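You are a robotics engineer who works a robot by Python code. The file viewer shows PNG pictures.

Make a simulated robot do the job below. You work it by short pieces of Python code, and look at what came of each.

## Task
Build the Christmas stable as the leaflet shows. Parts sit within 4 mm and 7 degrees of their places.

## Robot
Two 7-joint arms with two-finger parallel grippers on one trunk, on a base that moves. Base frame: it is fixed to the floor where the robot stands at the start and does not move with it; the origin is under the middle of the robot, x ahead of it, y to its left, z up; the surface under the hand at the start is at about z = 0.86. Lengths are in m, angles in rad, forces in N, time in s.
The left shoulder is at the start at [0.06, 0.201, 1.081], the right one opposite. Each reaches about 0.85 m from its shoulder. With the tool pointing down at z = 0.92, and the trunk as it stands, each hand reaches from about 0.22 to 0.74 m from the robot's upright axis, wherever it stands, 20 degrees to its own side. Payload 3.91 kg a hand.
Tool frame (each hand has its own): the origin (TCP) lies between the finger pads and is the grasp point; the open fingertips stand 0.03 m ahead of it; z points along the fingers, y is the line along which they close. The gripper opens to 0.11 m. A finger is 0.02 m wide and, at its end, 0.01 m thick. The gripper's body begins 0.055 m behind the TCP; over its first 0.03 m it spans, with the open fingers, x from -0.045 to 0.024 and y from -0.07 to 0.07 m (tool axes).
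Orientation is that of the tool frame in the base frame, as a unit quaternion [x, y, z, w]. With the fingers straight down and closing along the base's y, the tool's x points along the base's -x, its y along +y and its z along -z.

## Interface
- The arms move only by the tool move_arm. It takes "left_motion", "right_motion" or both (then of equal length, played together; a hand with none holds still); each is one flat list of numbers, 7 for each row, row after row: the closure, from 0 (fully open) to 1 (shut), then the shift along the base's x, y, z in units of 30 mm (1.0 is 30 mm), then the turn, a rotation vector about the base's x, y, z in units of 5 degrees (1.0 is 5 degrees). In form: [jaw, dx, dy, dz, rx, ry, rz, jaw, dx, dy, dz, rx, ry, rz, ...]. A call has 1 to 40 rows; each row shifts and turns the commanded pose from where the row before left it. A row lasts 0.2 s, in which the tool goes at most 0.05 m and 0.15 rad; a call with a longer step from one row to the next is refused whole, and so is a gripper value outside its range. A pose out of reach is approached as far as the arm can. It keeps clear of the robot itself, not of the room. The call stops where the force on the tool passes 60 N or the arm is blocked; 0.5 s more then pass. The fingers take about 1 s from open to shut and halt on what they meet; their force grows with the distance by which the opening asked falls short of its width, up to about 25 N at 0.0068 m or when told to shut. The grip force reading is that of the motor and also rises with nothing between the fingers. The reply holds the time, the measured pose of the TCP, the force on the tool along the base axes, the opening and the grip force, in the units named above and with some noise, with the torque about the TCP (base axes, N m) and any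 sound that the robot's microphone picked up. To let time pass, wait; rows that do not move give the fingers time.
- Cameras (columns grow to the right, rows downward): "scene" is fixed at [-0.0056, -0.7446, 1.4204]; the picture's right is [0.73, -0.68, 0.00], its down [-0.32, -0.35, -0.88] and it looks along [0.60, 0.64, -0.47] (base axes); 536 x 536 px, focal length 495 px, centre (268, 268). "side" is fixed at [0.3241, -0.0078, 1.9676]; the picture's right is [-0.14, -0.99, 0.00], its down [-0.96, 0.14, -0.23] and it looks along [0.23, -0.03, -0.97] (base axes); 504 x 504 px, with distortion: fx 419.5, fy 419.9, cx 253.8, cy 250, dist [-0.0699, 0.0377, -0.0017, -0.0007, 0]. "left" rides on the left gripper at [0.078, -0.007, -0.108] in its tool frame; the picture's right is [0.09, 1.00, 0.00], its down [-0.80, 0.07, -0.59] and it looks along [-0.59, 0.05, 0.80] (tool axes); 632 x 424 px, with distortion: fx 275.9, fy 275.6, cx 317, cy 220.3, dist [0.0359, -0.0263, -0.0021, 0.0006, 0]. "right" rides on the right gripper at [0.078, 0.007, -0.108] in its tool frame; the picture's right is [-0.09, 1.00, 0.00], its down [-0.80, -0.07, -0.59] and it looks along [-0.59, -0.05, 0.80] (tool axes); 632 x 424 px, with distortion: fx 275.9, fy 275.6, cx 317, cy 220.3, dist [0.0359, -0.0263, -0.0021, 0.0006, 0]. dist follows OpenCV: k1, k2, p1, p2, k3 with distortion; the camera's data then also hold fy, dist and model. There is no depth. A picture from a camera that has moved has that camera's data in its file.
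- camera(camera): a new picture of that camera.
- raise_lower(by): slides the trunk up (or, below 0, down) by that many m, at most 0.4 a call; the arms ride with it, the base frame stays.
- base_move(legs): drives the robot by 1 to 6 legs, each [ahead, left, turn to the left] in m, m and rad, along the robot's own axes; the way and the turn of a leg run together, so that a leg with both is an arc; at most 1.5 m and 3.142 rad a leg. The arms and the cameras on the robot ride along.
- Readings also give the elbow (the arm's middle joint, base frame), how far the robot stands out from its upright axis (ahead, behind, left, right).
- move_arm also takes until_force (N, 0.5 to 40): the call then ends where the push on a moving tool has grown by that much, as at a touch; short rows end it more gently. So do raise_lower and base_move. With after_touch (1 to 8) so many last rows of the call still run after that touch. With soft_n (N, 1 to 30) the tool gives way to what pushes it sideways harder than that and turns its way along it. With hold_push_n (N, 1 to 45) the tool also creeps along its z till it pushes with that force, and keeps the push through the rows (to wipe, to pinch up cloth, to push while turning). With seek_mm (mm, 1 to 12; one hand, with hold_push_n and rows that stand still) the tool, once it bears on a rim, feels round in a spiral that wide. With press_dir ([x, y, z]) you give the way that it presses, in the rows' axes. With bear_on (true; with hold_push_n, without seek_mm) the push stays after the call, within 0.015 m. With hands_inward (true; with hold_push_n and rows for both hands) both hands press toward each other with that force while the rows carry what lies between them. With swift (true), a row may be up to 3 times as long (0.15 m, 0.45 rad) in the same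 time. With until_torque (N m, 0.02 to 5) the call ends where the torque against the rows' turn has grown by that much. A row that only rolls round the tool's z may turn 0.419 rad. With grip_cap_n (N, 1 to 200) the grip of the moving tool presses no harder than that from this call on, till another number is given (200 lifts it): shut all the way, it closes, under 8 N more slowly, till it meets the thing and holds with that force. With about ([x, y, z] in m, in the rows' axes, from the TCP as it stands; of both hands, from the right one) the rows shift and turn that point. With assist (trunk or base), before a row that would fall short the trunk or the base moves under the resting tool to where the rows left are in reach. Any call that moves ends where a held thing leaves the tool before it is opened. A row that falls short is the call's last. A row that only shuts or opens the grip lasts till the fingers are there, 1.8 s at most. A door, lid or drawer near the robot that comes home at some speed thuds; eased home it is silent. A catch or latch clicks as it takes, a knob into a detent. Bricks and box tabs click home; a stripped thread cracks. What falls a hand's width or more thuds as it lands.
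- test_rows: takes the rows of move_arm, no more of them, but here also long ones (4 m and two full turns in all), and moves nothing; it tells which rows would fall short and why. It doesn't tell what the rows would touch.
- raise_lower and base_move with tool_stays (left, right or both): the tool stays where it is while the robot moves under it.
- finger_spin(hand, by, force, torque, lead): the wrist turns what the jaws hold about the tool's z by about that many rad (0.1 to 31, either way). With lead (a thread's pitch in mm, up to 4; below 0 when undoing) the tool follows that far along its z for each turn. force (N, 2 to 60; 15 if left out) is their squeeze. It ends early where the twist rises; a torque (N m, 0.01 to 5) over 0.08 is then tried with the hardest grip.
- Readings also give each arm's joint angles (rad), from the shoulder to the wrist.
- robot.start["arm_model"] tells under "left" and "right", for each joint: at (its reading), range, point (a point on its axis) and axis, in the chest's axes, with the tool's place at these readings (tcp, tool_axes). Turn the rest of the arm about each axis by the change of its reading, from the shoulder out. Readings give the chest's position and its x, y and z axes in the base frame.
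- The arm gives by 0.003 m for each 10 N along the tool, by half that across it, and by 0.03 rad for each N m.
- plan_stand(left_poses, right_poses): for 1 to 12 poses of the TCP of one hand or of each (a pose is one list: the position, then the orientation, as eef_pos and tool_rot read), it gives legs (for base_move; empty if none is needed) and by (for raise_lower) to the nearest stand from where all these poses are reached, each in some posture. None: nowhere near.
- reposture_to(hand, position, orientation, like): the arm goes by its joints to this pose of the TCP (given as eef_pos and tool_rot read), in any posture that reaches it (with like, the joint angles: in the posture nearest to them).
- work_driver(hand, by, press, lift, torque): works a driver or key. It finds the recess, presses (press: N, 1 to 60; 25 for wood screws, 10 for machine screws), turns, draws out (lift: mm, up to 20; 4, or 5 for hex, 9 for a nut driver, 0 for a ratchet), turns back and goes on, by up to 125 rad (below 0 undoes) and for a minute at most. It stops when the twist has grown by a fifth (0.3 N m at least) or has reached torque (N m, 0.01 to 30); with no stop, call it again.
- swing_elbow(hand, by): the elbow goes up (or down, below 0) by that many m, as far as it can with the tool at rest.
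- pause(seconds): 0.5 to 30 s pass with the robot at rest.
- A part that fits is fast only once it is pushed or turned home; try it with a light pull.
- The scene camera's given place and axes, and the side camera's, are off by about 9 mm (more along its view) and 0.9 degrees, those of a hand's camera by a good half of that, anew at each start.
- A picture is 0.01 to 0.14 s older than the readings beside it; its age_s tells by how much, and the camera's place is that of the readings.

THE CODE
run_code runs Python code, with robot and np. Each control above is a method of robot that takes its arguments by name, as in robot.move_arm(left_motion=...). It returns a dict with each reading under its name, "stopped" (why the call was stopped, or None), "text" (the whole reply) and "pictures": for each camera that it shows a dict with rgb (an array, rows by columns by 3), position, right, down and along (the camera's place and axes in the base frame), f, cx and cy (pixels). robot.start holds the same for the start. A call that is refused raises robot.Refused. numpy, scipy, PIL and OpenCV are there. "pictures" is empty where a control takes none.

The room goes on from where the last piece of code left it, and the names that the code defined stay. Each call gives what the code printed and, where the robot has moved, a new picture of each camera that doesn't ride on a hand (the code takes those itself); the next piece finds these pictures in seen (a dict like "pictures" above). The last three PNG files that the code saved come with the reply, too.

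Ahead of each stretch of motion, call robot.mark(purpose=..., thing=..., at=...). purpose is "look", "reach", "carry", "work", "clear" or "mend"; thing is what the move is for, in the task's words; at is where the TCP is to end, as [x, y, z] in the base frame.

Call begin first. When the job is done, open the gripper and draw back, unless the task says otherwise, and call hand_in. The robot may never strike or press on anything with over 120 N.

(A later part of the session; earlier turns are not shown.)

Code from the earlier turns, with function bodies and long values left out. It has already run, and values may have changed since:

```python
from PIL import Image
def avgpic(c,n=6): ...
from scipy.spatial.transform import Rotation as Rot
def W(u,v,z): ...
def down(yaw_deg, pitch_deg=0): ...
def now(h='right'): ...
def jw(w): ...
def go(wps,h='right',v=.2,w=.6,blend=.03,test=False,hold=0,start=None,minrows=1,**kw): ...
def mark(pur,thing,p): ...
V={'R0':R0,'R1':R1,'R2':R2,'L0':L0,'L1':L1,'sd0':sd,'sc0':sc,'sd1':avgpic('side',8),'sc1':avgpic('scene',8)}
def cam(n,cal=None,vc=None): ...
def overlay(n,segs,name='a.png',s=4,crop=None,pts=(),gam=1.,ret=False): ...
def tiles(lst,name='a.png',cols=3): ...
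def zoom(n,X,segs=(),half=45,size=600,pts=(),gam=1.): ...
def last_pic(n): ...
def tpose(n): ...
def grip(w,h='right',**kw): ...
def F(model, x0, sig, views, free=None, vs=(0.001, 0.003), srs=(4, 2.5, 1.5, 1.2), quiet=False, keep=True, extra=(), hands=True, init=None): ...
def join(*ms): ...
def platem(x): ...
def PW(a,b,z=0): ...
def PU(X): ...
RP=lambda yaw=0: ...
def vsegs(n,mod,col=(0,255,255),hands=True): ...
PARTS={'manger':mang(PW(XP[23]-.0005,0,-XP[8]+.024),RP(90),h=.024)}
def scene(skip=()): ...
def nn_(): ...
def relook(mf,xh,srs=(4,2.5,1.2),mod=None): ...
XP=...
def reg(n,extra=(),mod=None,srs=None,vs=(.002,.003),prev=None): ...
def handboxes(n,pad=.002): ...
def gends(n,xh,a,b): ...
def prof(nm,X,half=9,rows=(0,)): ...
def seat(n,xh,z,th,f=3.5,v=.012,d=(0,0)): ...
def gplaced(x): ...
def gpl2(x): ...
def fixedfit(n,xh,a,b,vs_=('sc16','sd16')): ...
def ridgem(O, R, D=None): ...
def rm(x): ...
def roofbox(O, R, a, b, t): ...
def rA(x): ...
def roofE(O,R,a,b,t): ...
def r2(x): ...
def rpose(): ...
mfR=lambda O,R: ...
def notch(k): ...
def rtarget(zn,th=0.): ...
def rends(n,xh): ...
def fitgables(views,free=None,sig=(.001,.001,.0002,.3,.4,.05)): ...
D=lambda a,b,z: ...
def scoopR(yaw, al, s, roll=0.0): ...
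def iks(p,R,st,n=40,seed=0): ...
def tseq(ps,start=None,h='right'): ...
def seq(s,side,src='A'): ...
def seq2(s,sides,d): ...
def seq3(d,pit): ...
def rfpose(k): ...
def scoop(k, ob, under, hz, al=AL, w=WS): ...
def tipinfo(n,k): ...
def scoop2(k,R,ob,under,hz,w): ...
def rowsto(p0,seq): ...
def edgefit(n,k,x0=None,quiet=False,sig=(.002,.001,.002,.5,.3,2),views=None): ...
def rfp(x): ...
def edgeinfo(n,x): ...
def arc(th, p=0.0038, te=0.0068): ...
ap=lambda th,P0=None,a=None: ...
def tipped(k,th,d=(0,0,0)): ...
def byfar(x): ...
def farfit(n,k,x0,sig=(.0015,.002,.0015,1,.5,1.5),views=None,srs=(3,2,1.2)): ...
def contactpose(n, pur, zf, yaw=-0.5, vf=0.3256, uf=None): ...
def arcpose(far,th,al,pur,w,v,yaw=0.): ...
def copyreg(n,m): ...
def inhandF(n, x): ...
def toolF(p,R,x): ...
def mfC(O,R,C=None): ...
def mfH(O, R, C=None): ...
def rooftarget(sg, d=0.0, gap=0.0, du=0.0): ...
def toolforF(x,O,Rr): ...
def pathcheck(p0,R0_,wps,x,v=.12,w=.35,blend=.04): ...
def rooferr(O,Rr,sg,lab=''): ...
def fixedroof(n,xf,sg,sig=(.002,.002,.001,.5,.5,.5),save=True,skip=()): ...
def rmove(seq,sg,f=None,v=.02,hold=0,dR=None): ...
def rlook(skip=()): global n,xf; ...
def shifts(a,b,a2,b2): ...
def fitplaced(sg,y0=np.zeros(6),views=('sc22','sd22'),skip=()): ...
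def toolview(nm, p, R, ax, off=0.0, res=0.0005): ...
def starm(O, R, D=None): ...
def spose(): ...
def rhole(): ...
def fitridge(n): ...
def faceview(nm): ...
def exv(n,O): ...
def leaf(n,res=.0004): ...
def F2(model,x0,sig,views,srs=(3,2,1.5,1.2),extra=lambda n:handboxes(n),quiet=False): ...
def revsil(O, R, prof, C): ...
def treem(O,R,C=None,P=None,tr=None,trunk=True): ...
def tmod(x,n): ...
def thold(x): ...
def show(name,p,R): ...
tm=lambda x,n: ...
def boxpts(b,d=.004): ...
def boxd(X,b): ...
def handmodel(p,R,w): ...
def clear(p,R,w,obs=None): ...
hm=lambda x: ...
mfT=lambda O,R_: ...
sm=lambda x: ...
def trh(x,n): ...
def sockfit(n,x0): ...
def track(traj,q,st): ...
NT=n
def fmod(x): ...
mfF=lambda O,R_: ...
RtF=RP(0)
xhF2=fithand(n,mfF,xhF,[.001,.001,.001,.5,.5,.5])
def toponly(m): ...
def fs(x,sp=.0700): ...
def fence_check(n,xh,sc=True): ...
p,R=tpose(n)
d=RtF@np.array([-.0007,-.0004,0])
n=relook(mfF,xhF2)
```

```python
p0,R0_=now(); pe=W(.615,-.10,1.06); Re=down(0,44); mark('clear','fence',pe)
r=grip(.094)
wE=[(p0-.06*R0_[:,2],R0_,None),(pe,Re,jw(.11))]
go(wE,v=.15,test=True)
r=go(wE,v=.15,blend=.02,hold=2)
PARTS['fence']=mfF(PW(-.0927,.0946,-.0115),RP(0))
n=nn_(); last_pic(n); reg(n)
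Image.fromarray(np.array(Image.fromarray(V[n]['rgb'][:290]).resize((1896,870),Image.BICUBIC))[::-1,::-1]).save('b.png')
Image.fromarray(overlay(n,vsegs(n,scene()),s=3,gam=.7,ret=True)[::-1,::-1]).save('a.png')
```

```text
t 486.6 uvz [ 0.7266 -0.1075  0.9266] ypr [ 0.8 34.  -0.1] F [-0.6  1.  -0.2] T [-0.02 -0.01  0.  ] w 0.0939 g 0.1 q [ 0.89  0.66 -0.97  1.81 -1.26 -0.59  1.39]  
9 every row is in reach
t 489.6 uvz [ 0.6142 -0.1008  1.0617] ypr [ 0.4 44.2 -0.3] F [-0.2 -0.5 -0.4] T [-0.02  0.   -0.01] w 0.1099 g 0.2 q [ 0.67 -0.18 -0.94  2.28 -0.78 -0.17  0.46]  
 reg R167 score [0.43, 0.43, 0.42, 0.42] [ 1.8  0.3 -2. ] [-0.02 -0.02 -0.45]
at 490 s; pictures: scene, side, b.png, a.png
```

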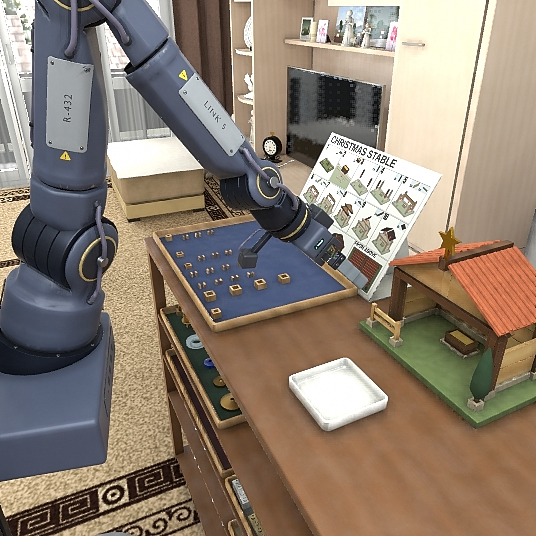

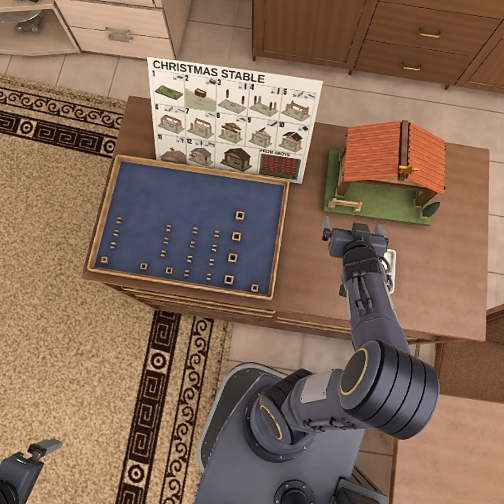

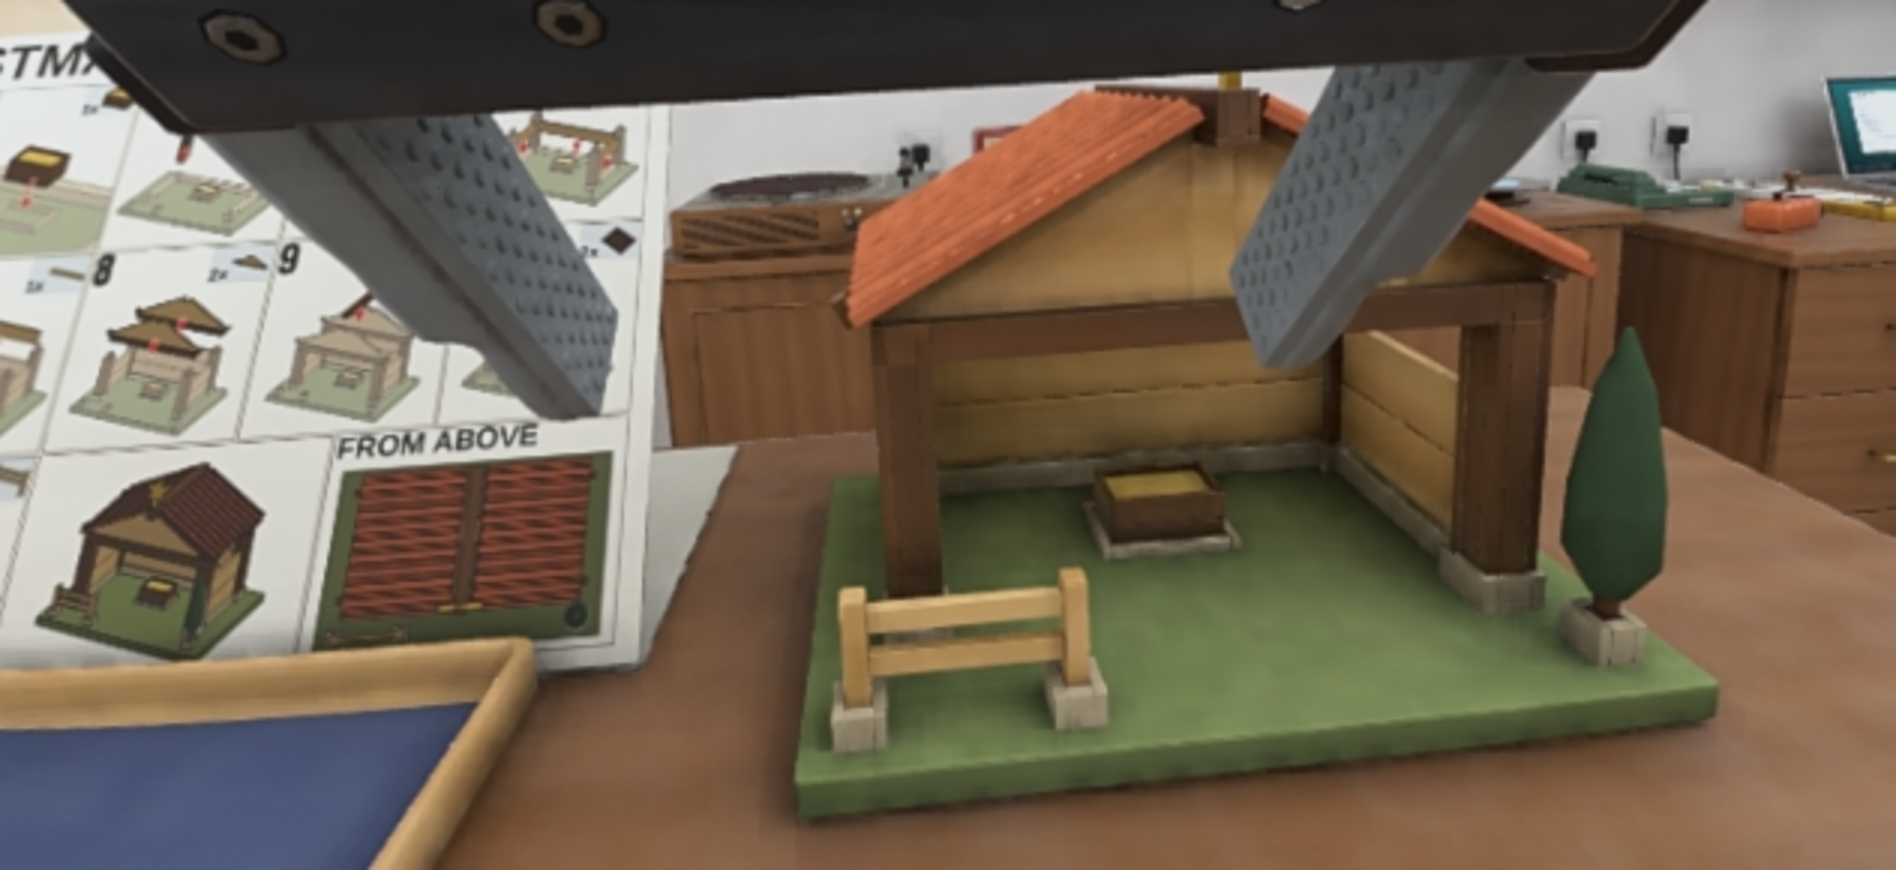

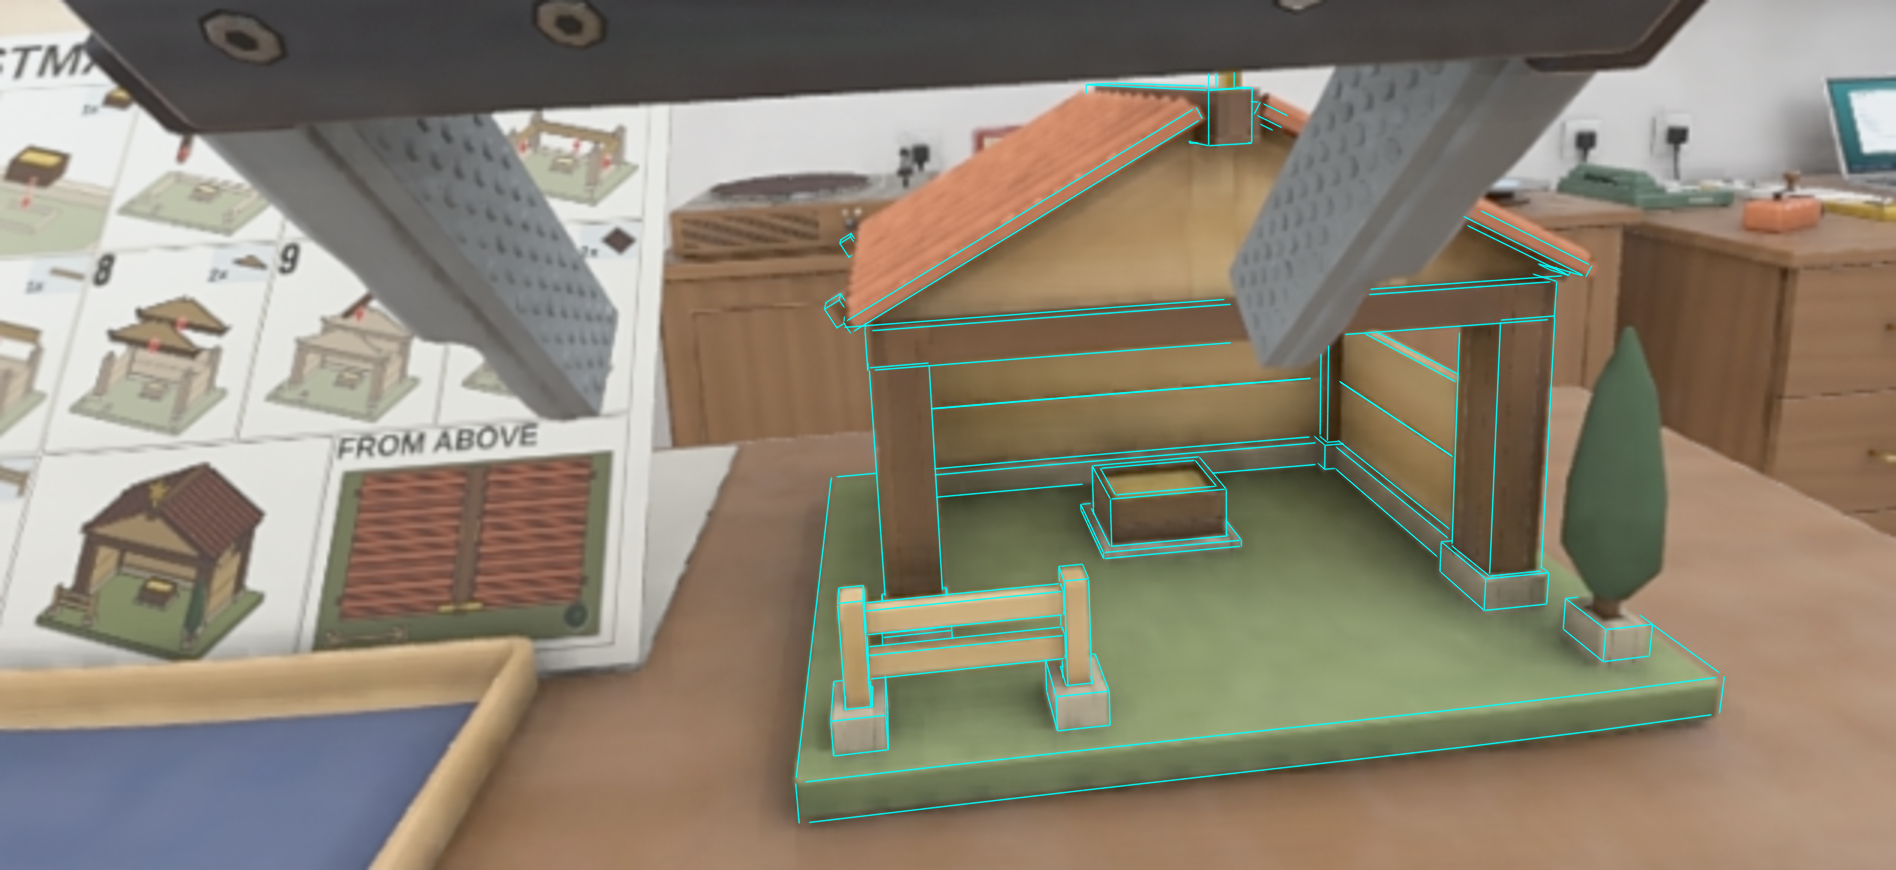

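```python
V['sc28']=avgpic('scene',12); copyreg('sc28','scS'); V['sd28']=avgpic('side',12); copyreg('sd28','sdS')
sk=scene(('tree',))
for m in('sc28','sd28'): F(lambda x:sk,[],[],[m],vs=(.002,.002),srs=(2,1.5,1.2),extra=PARTS['tree'][2]+handboxes(n,.002))
reg(NT,mod=scene(('fence',)))
tp=lambda x,m: treem(PW(x[0],x[1],x[2]),RP(0)@Rot.from_rotvec(np.radians([x[3],x[4],0])).as_matrix(),cam(m)['position'],trunk=False)
vw=[n,NT,'sc28','sd28']
xT=F2(tp,[-.0887,-.1252,-.0138,0,0],[.0007,.0007,.002,3,3],vw,srs=(4,3,2,1.2))
Rr=Rot.from_rotvec(np.radians([xT[3],xT[4],0])).as_matrix(); print('tree off at 5 cm (mm)',((np.r_[xT[:2]-[-.0887,-.1252],0]+Rr@[0,0,.05]-[0,0,.05])*1e3).round(1))
L=[zoom(m,PW(-.0887,-.1252,.045),vsegs(m,tp(xT,m),(255,255,0))+[(PW(-.0887,-.1252,0),PW(-.0887,-.1252,.11),(255,0,255))],half=h,size=475,gam=.8) for m,h in zip(vw,(70,130,50,25))]
tiles(L,cols=4)
fp=lambda x: mfF(PW(x[0],x[1],x[2]),RP(0)@Rot.from_rotvec(np.radians(x[3:6])).as_matrix())
xF=F(fp,[-.0927,.0946,-.0115,0,0,0],[.001,.001,.002,1,3,1],[n,'sc28','sd28'],free=[],extra=platem(XP)[2],srs=(2,1.5,1.2))
tiles([zoom('sc28',PW(-.02,0,.09),sg,half=(115,115),size=940,gam=.8) for sg in([],vsegs('sc28',scene()))],'b.png',cols=2)
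tiles([zoom('sd28',PW(-.02,0,.09),sg,half=(80,70),size=940,gam=.8) for sg in([],vsegs('sd28',scene()))],'c.png',cols=2)
```

```text
n 995 med 0.33 inl 0.68
  sc28 995 [-0.5 -0.4  1.2] [-0.24 -0.24  0.11] +- [0.2 0.2 0.2]
 n 591 med 0.32 inl 0.7
  sd28 591 [ 1.3 -0.1 -1.2] [-0.23 -0.1  -0.05] +- [0.3 0.2 0.7]
 reg R158 score [0.4, 0.4, 0.39, 0.34] [-0.7  0.4  2.6] [-0.19  0.56 -0.2 ]
fit [-0.0883 -0.1242 -0.0152  0.4063 -0.3925] 
 +- [0.0002 0.0001 0.0001 0.1189 0.16  ] 
 n 160 med 0.32 inl 0.69
tree off at 5 cm (mm) [ 0.1  0.6 -0. ]
fit [-0.0919  0.0946 -0.0112 -0.0551 -2.631  -0.6945] 
 +- [0.0002 0.0001 0.0002 0.2294 0.3659 0.2849]
 n 308 med 0.33 inl 0.71
at 490 s; pictures: a.png, b.png, c.png
```

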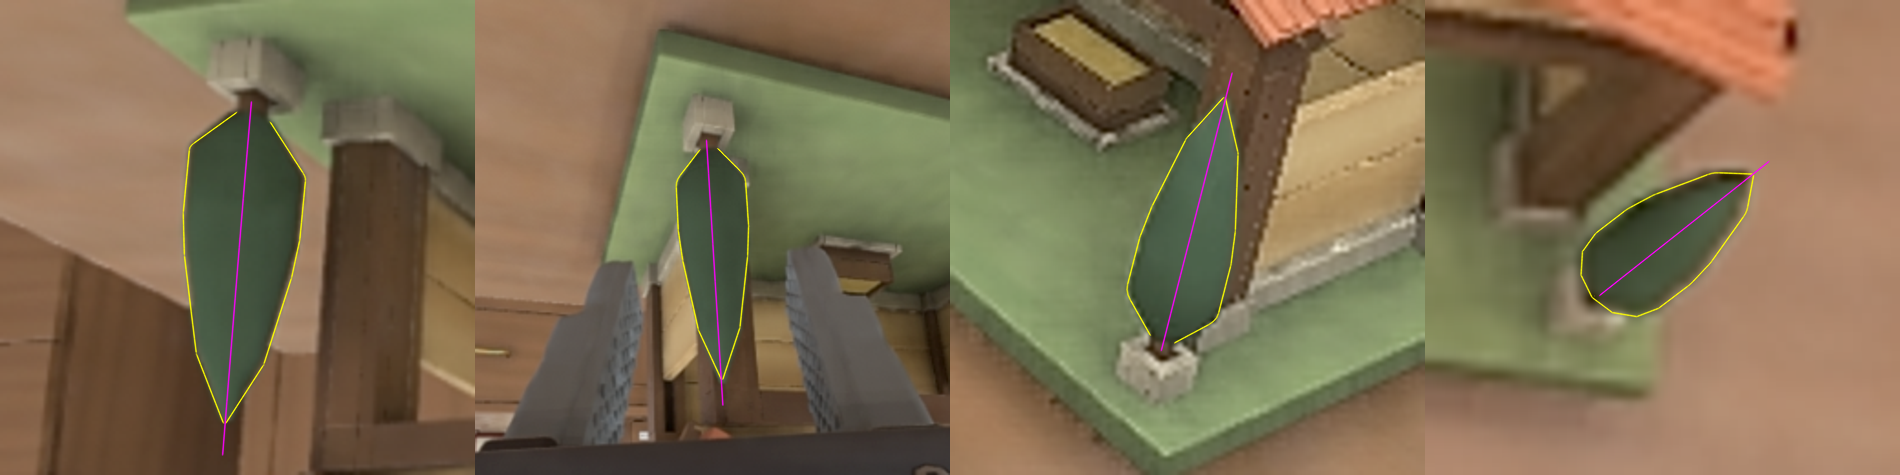

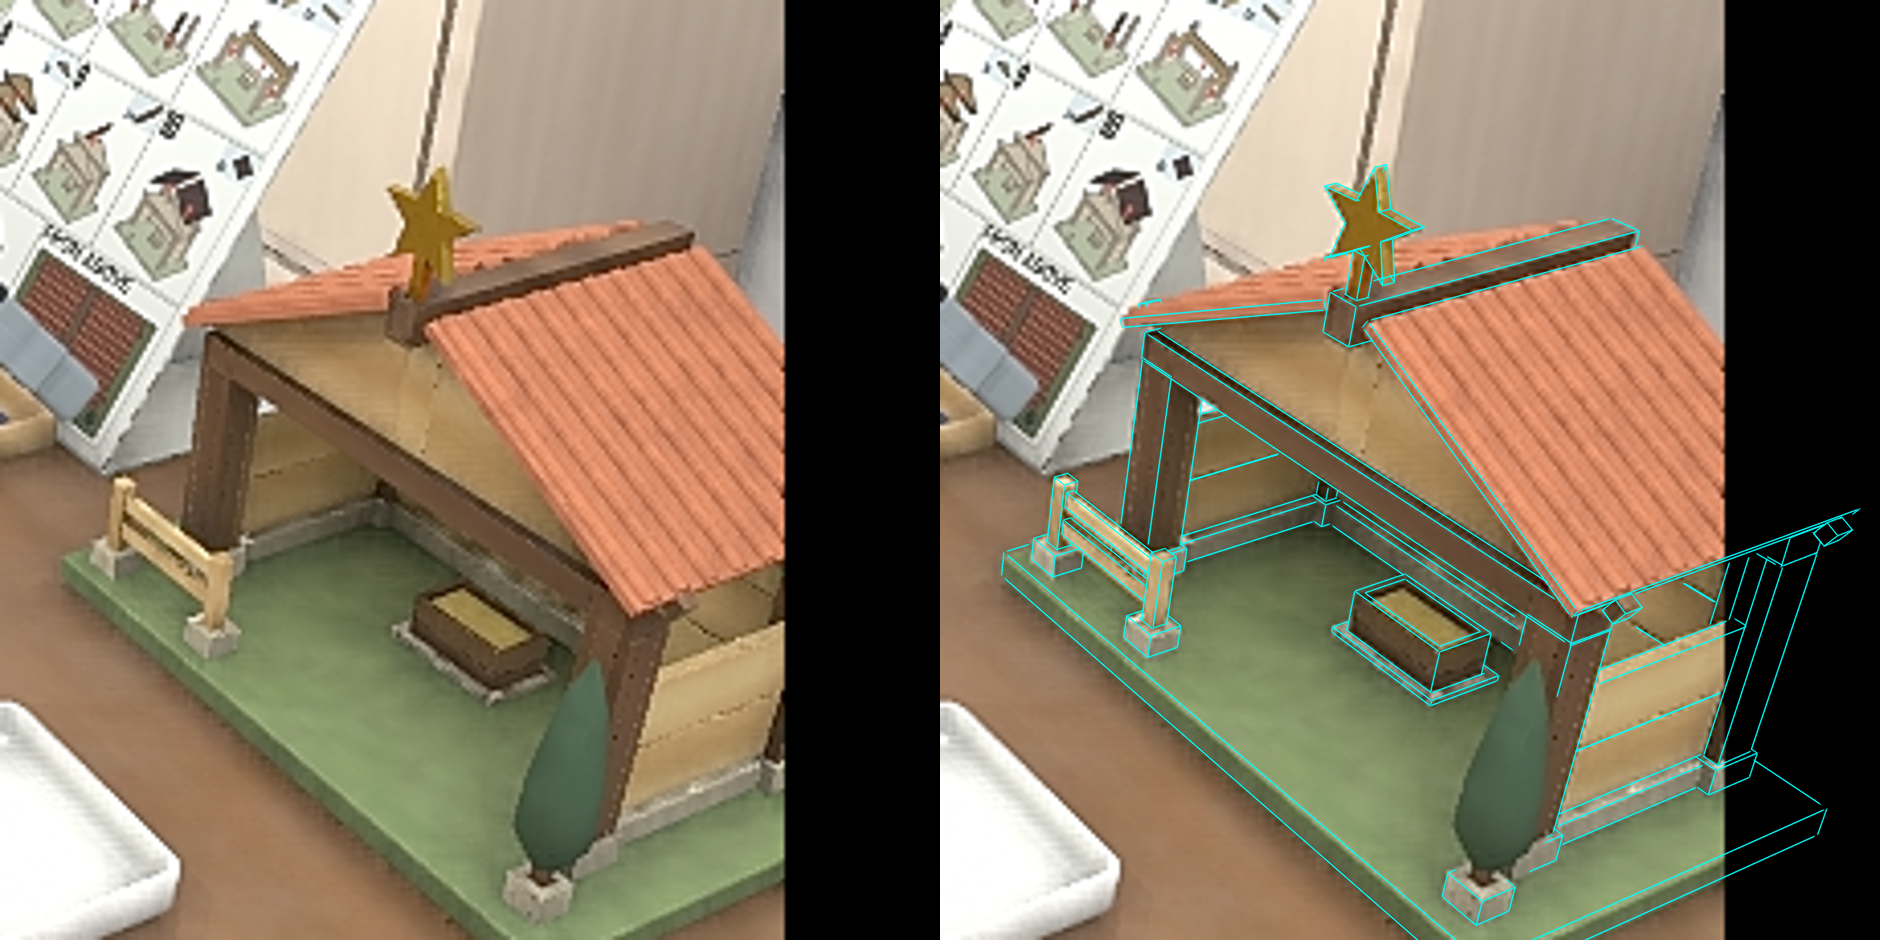

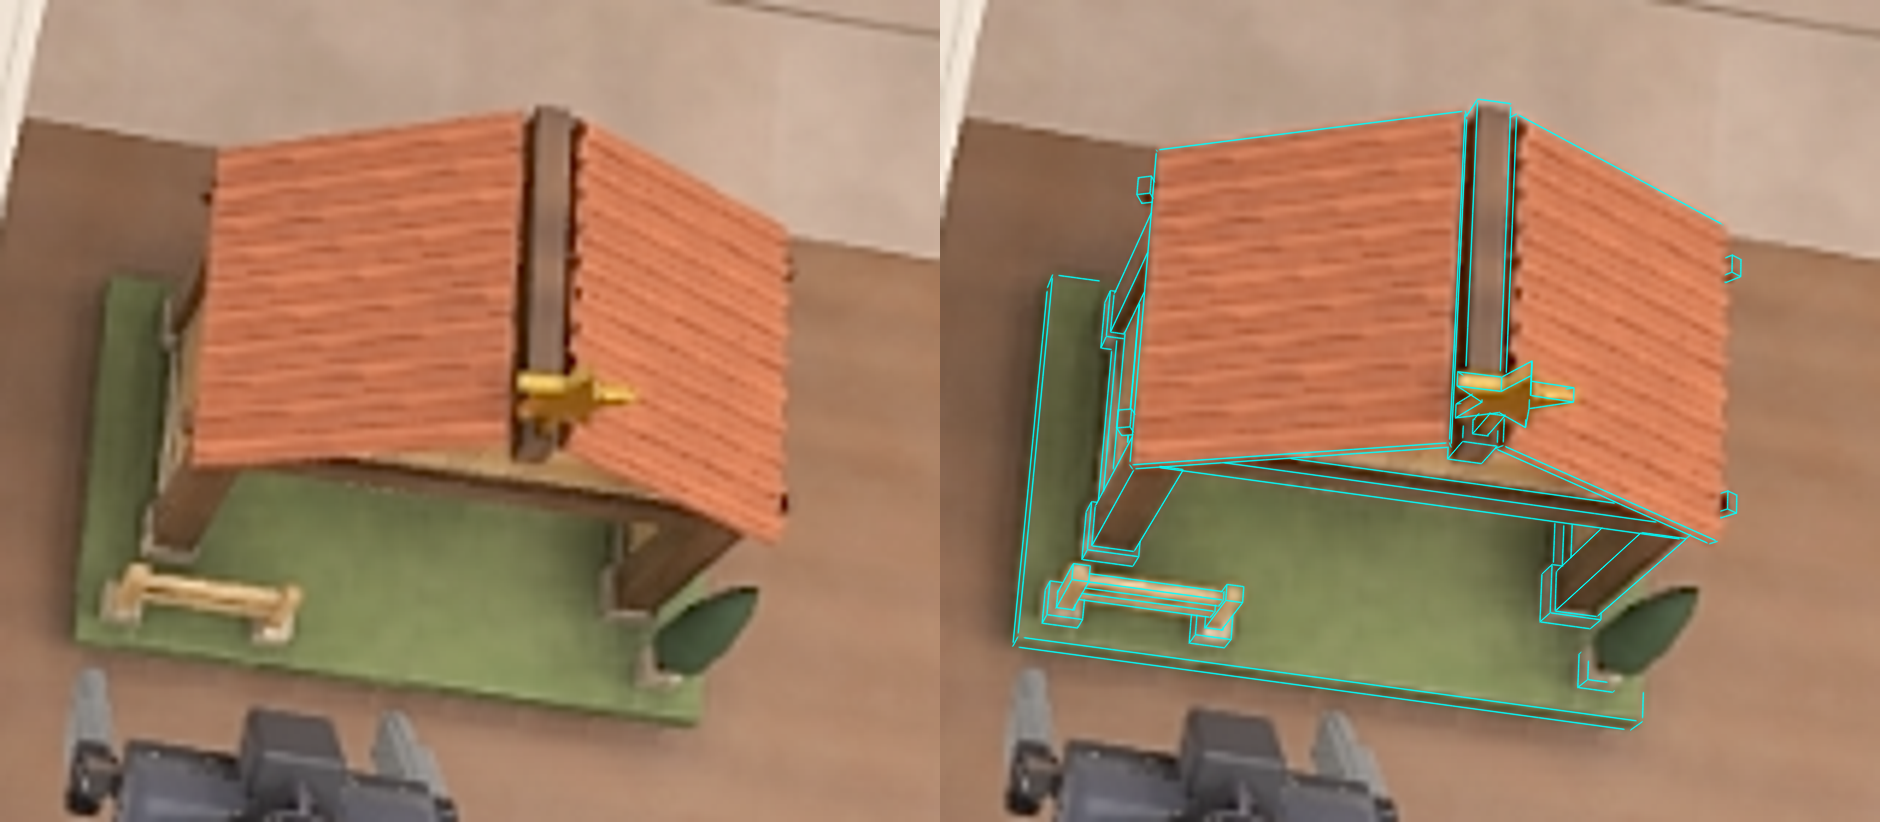

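```python
def mv(m,d): return m[0]+d,m[1]+d,[(c+d,R,s) for c,R,s in m[2]]
top=['gB','gF','ridge','roofL','roofR','star']; low=scene(top)
def mm(x): return join(low,*[mv(PARTS[k],RP(0)@x[3*i:3*i+3]) for i,k in enumerate(top)])
xx=F(mm,np.zeros(18),[.0012,.0012,.0006]*6,[n,'sc28','sd28'],vs=(.002,.004),srs=(2.5,1.5,1.2),extra=handboxes(n,.002),quiet=True)
for i,k in enumerate(top):
    m=PARTS[k]; X=np.array([PU(a) for a in np.r_[m[0],m[1]]]); c=(X.max(0)+X.min(0))/2
    print(k,'model centre',(c*1e3).round(1),'shift',(xx[3*i:3*i+3]*1e3).round(1))
for k in PARTS:
    if k not in top and len(PARTS[k][0]):
        m=PARTS[k]; X=np.array([PU(a) for a in np.r_[m[0],m[1]]]); print(k,((X.max(0)+X.min(0))/2*1e3).round(1))
Image.fromarray(overlay(n,vsegs(n,mm(xx)),s=3,gam=.7,ret=True)[::-1,::-1]).save('a.png')
```

```text
gB model centre [ 56.4   0.3 135.1] shift [-0.3 -0.2 -0.1]
gF model centre [-54.6   0.5 135.2] shift [ 0.9 -0.7  1.3]
ridge model centre [  0.8   1.4 170.5] shift [-0.4 -1.3  0.3]
roofL model centre [ -0.1  68.3 145. ] shift [ 0.3 -0.2  1.2]
roofR model centre [  1.7 -66.3 145.3] shift [-0.6 -1.5  1. ]
star model centre [-68.9   1.3 202.5] shift [ 0.5 -1.6  0.6]
manger [ 4.6  0.  -0.6]
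BL [ 55.2 110.1  54.2]
BR [  56.1 -110.2   54.2]
FR [ -55.2 -109.9   54.2]
FL [-54.7 110.1  54.2]
wL1 [  0.2 110.1  15.5]
wR1 [   0.5 -109.5   15.5]
wB1 [55.4  0.3 15.5]
wL2 [  0.2 110.1  46.6]
wR2 [   0.5 -109.5   46.6]
wB2 [55.4  0.1 46.6]
wB3 [55.6 -0.3 77.7]
fence [-92.7  94.6  11.5]
at 490 s; pictures: a.png
```

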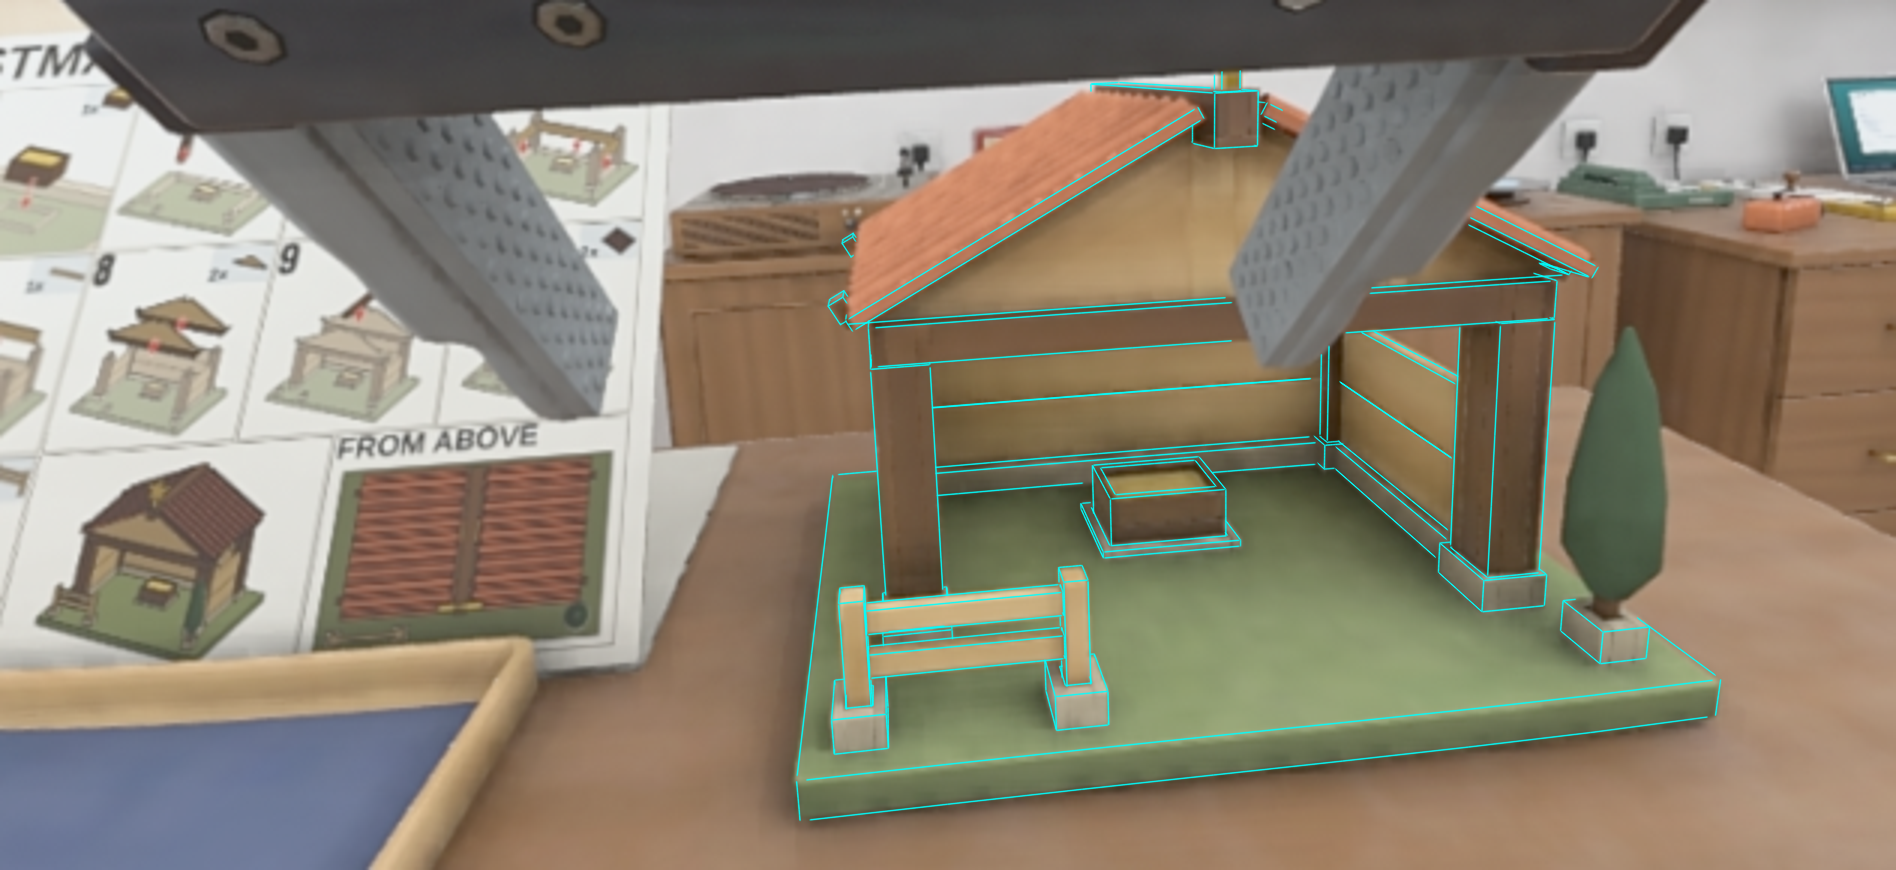

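Request:
hand_in()

```text
Handed in.
```

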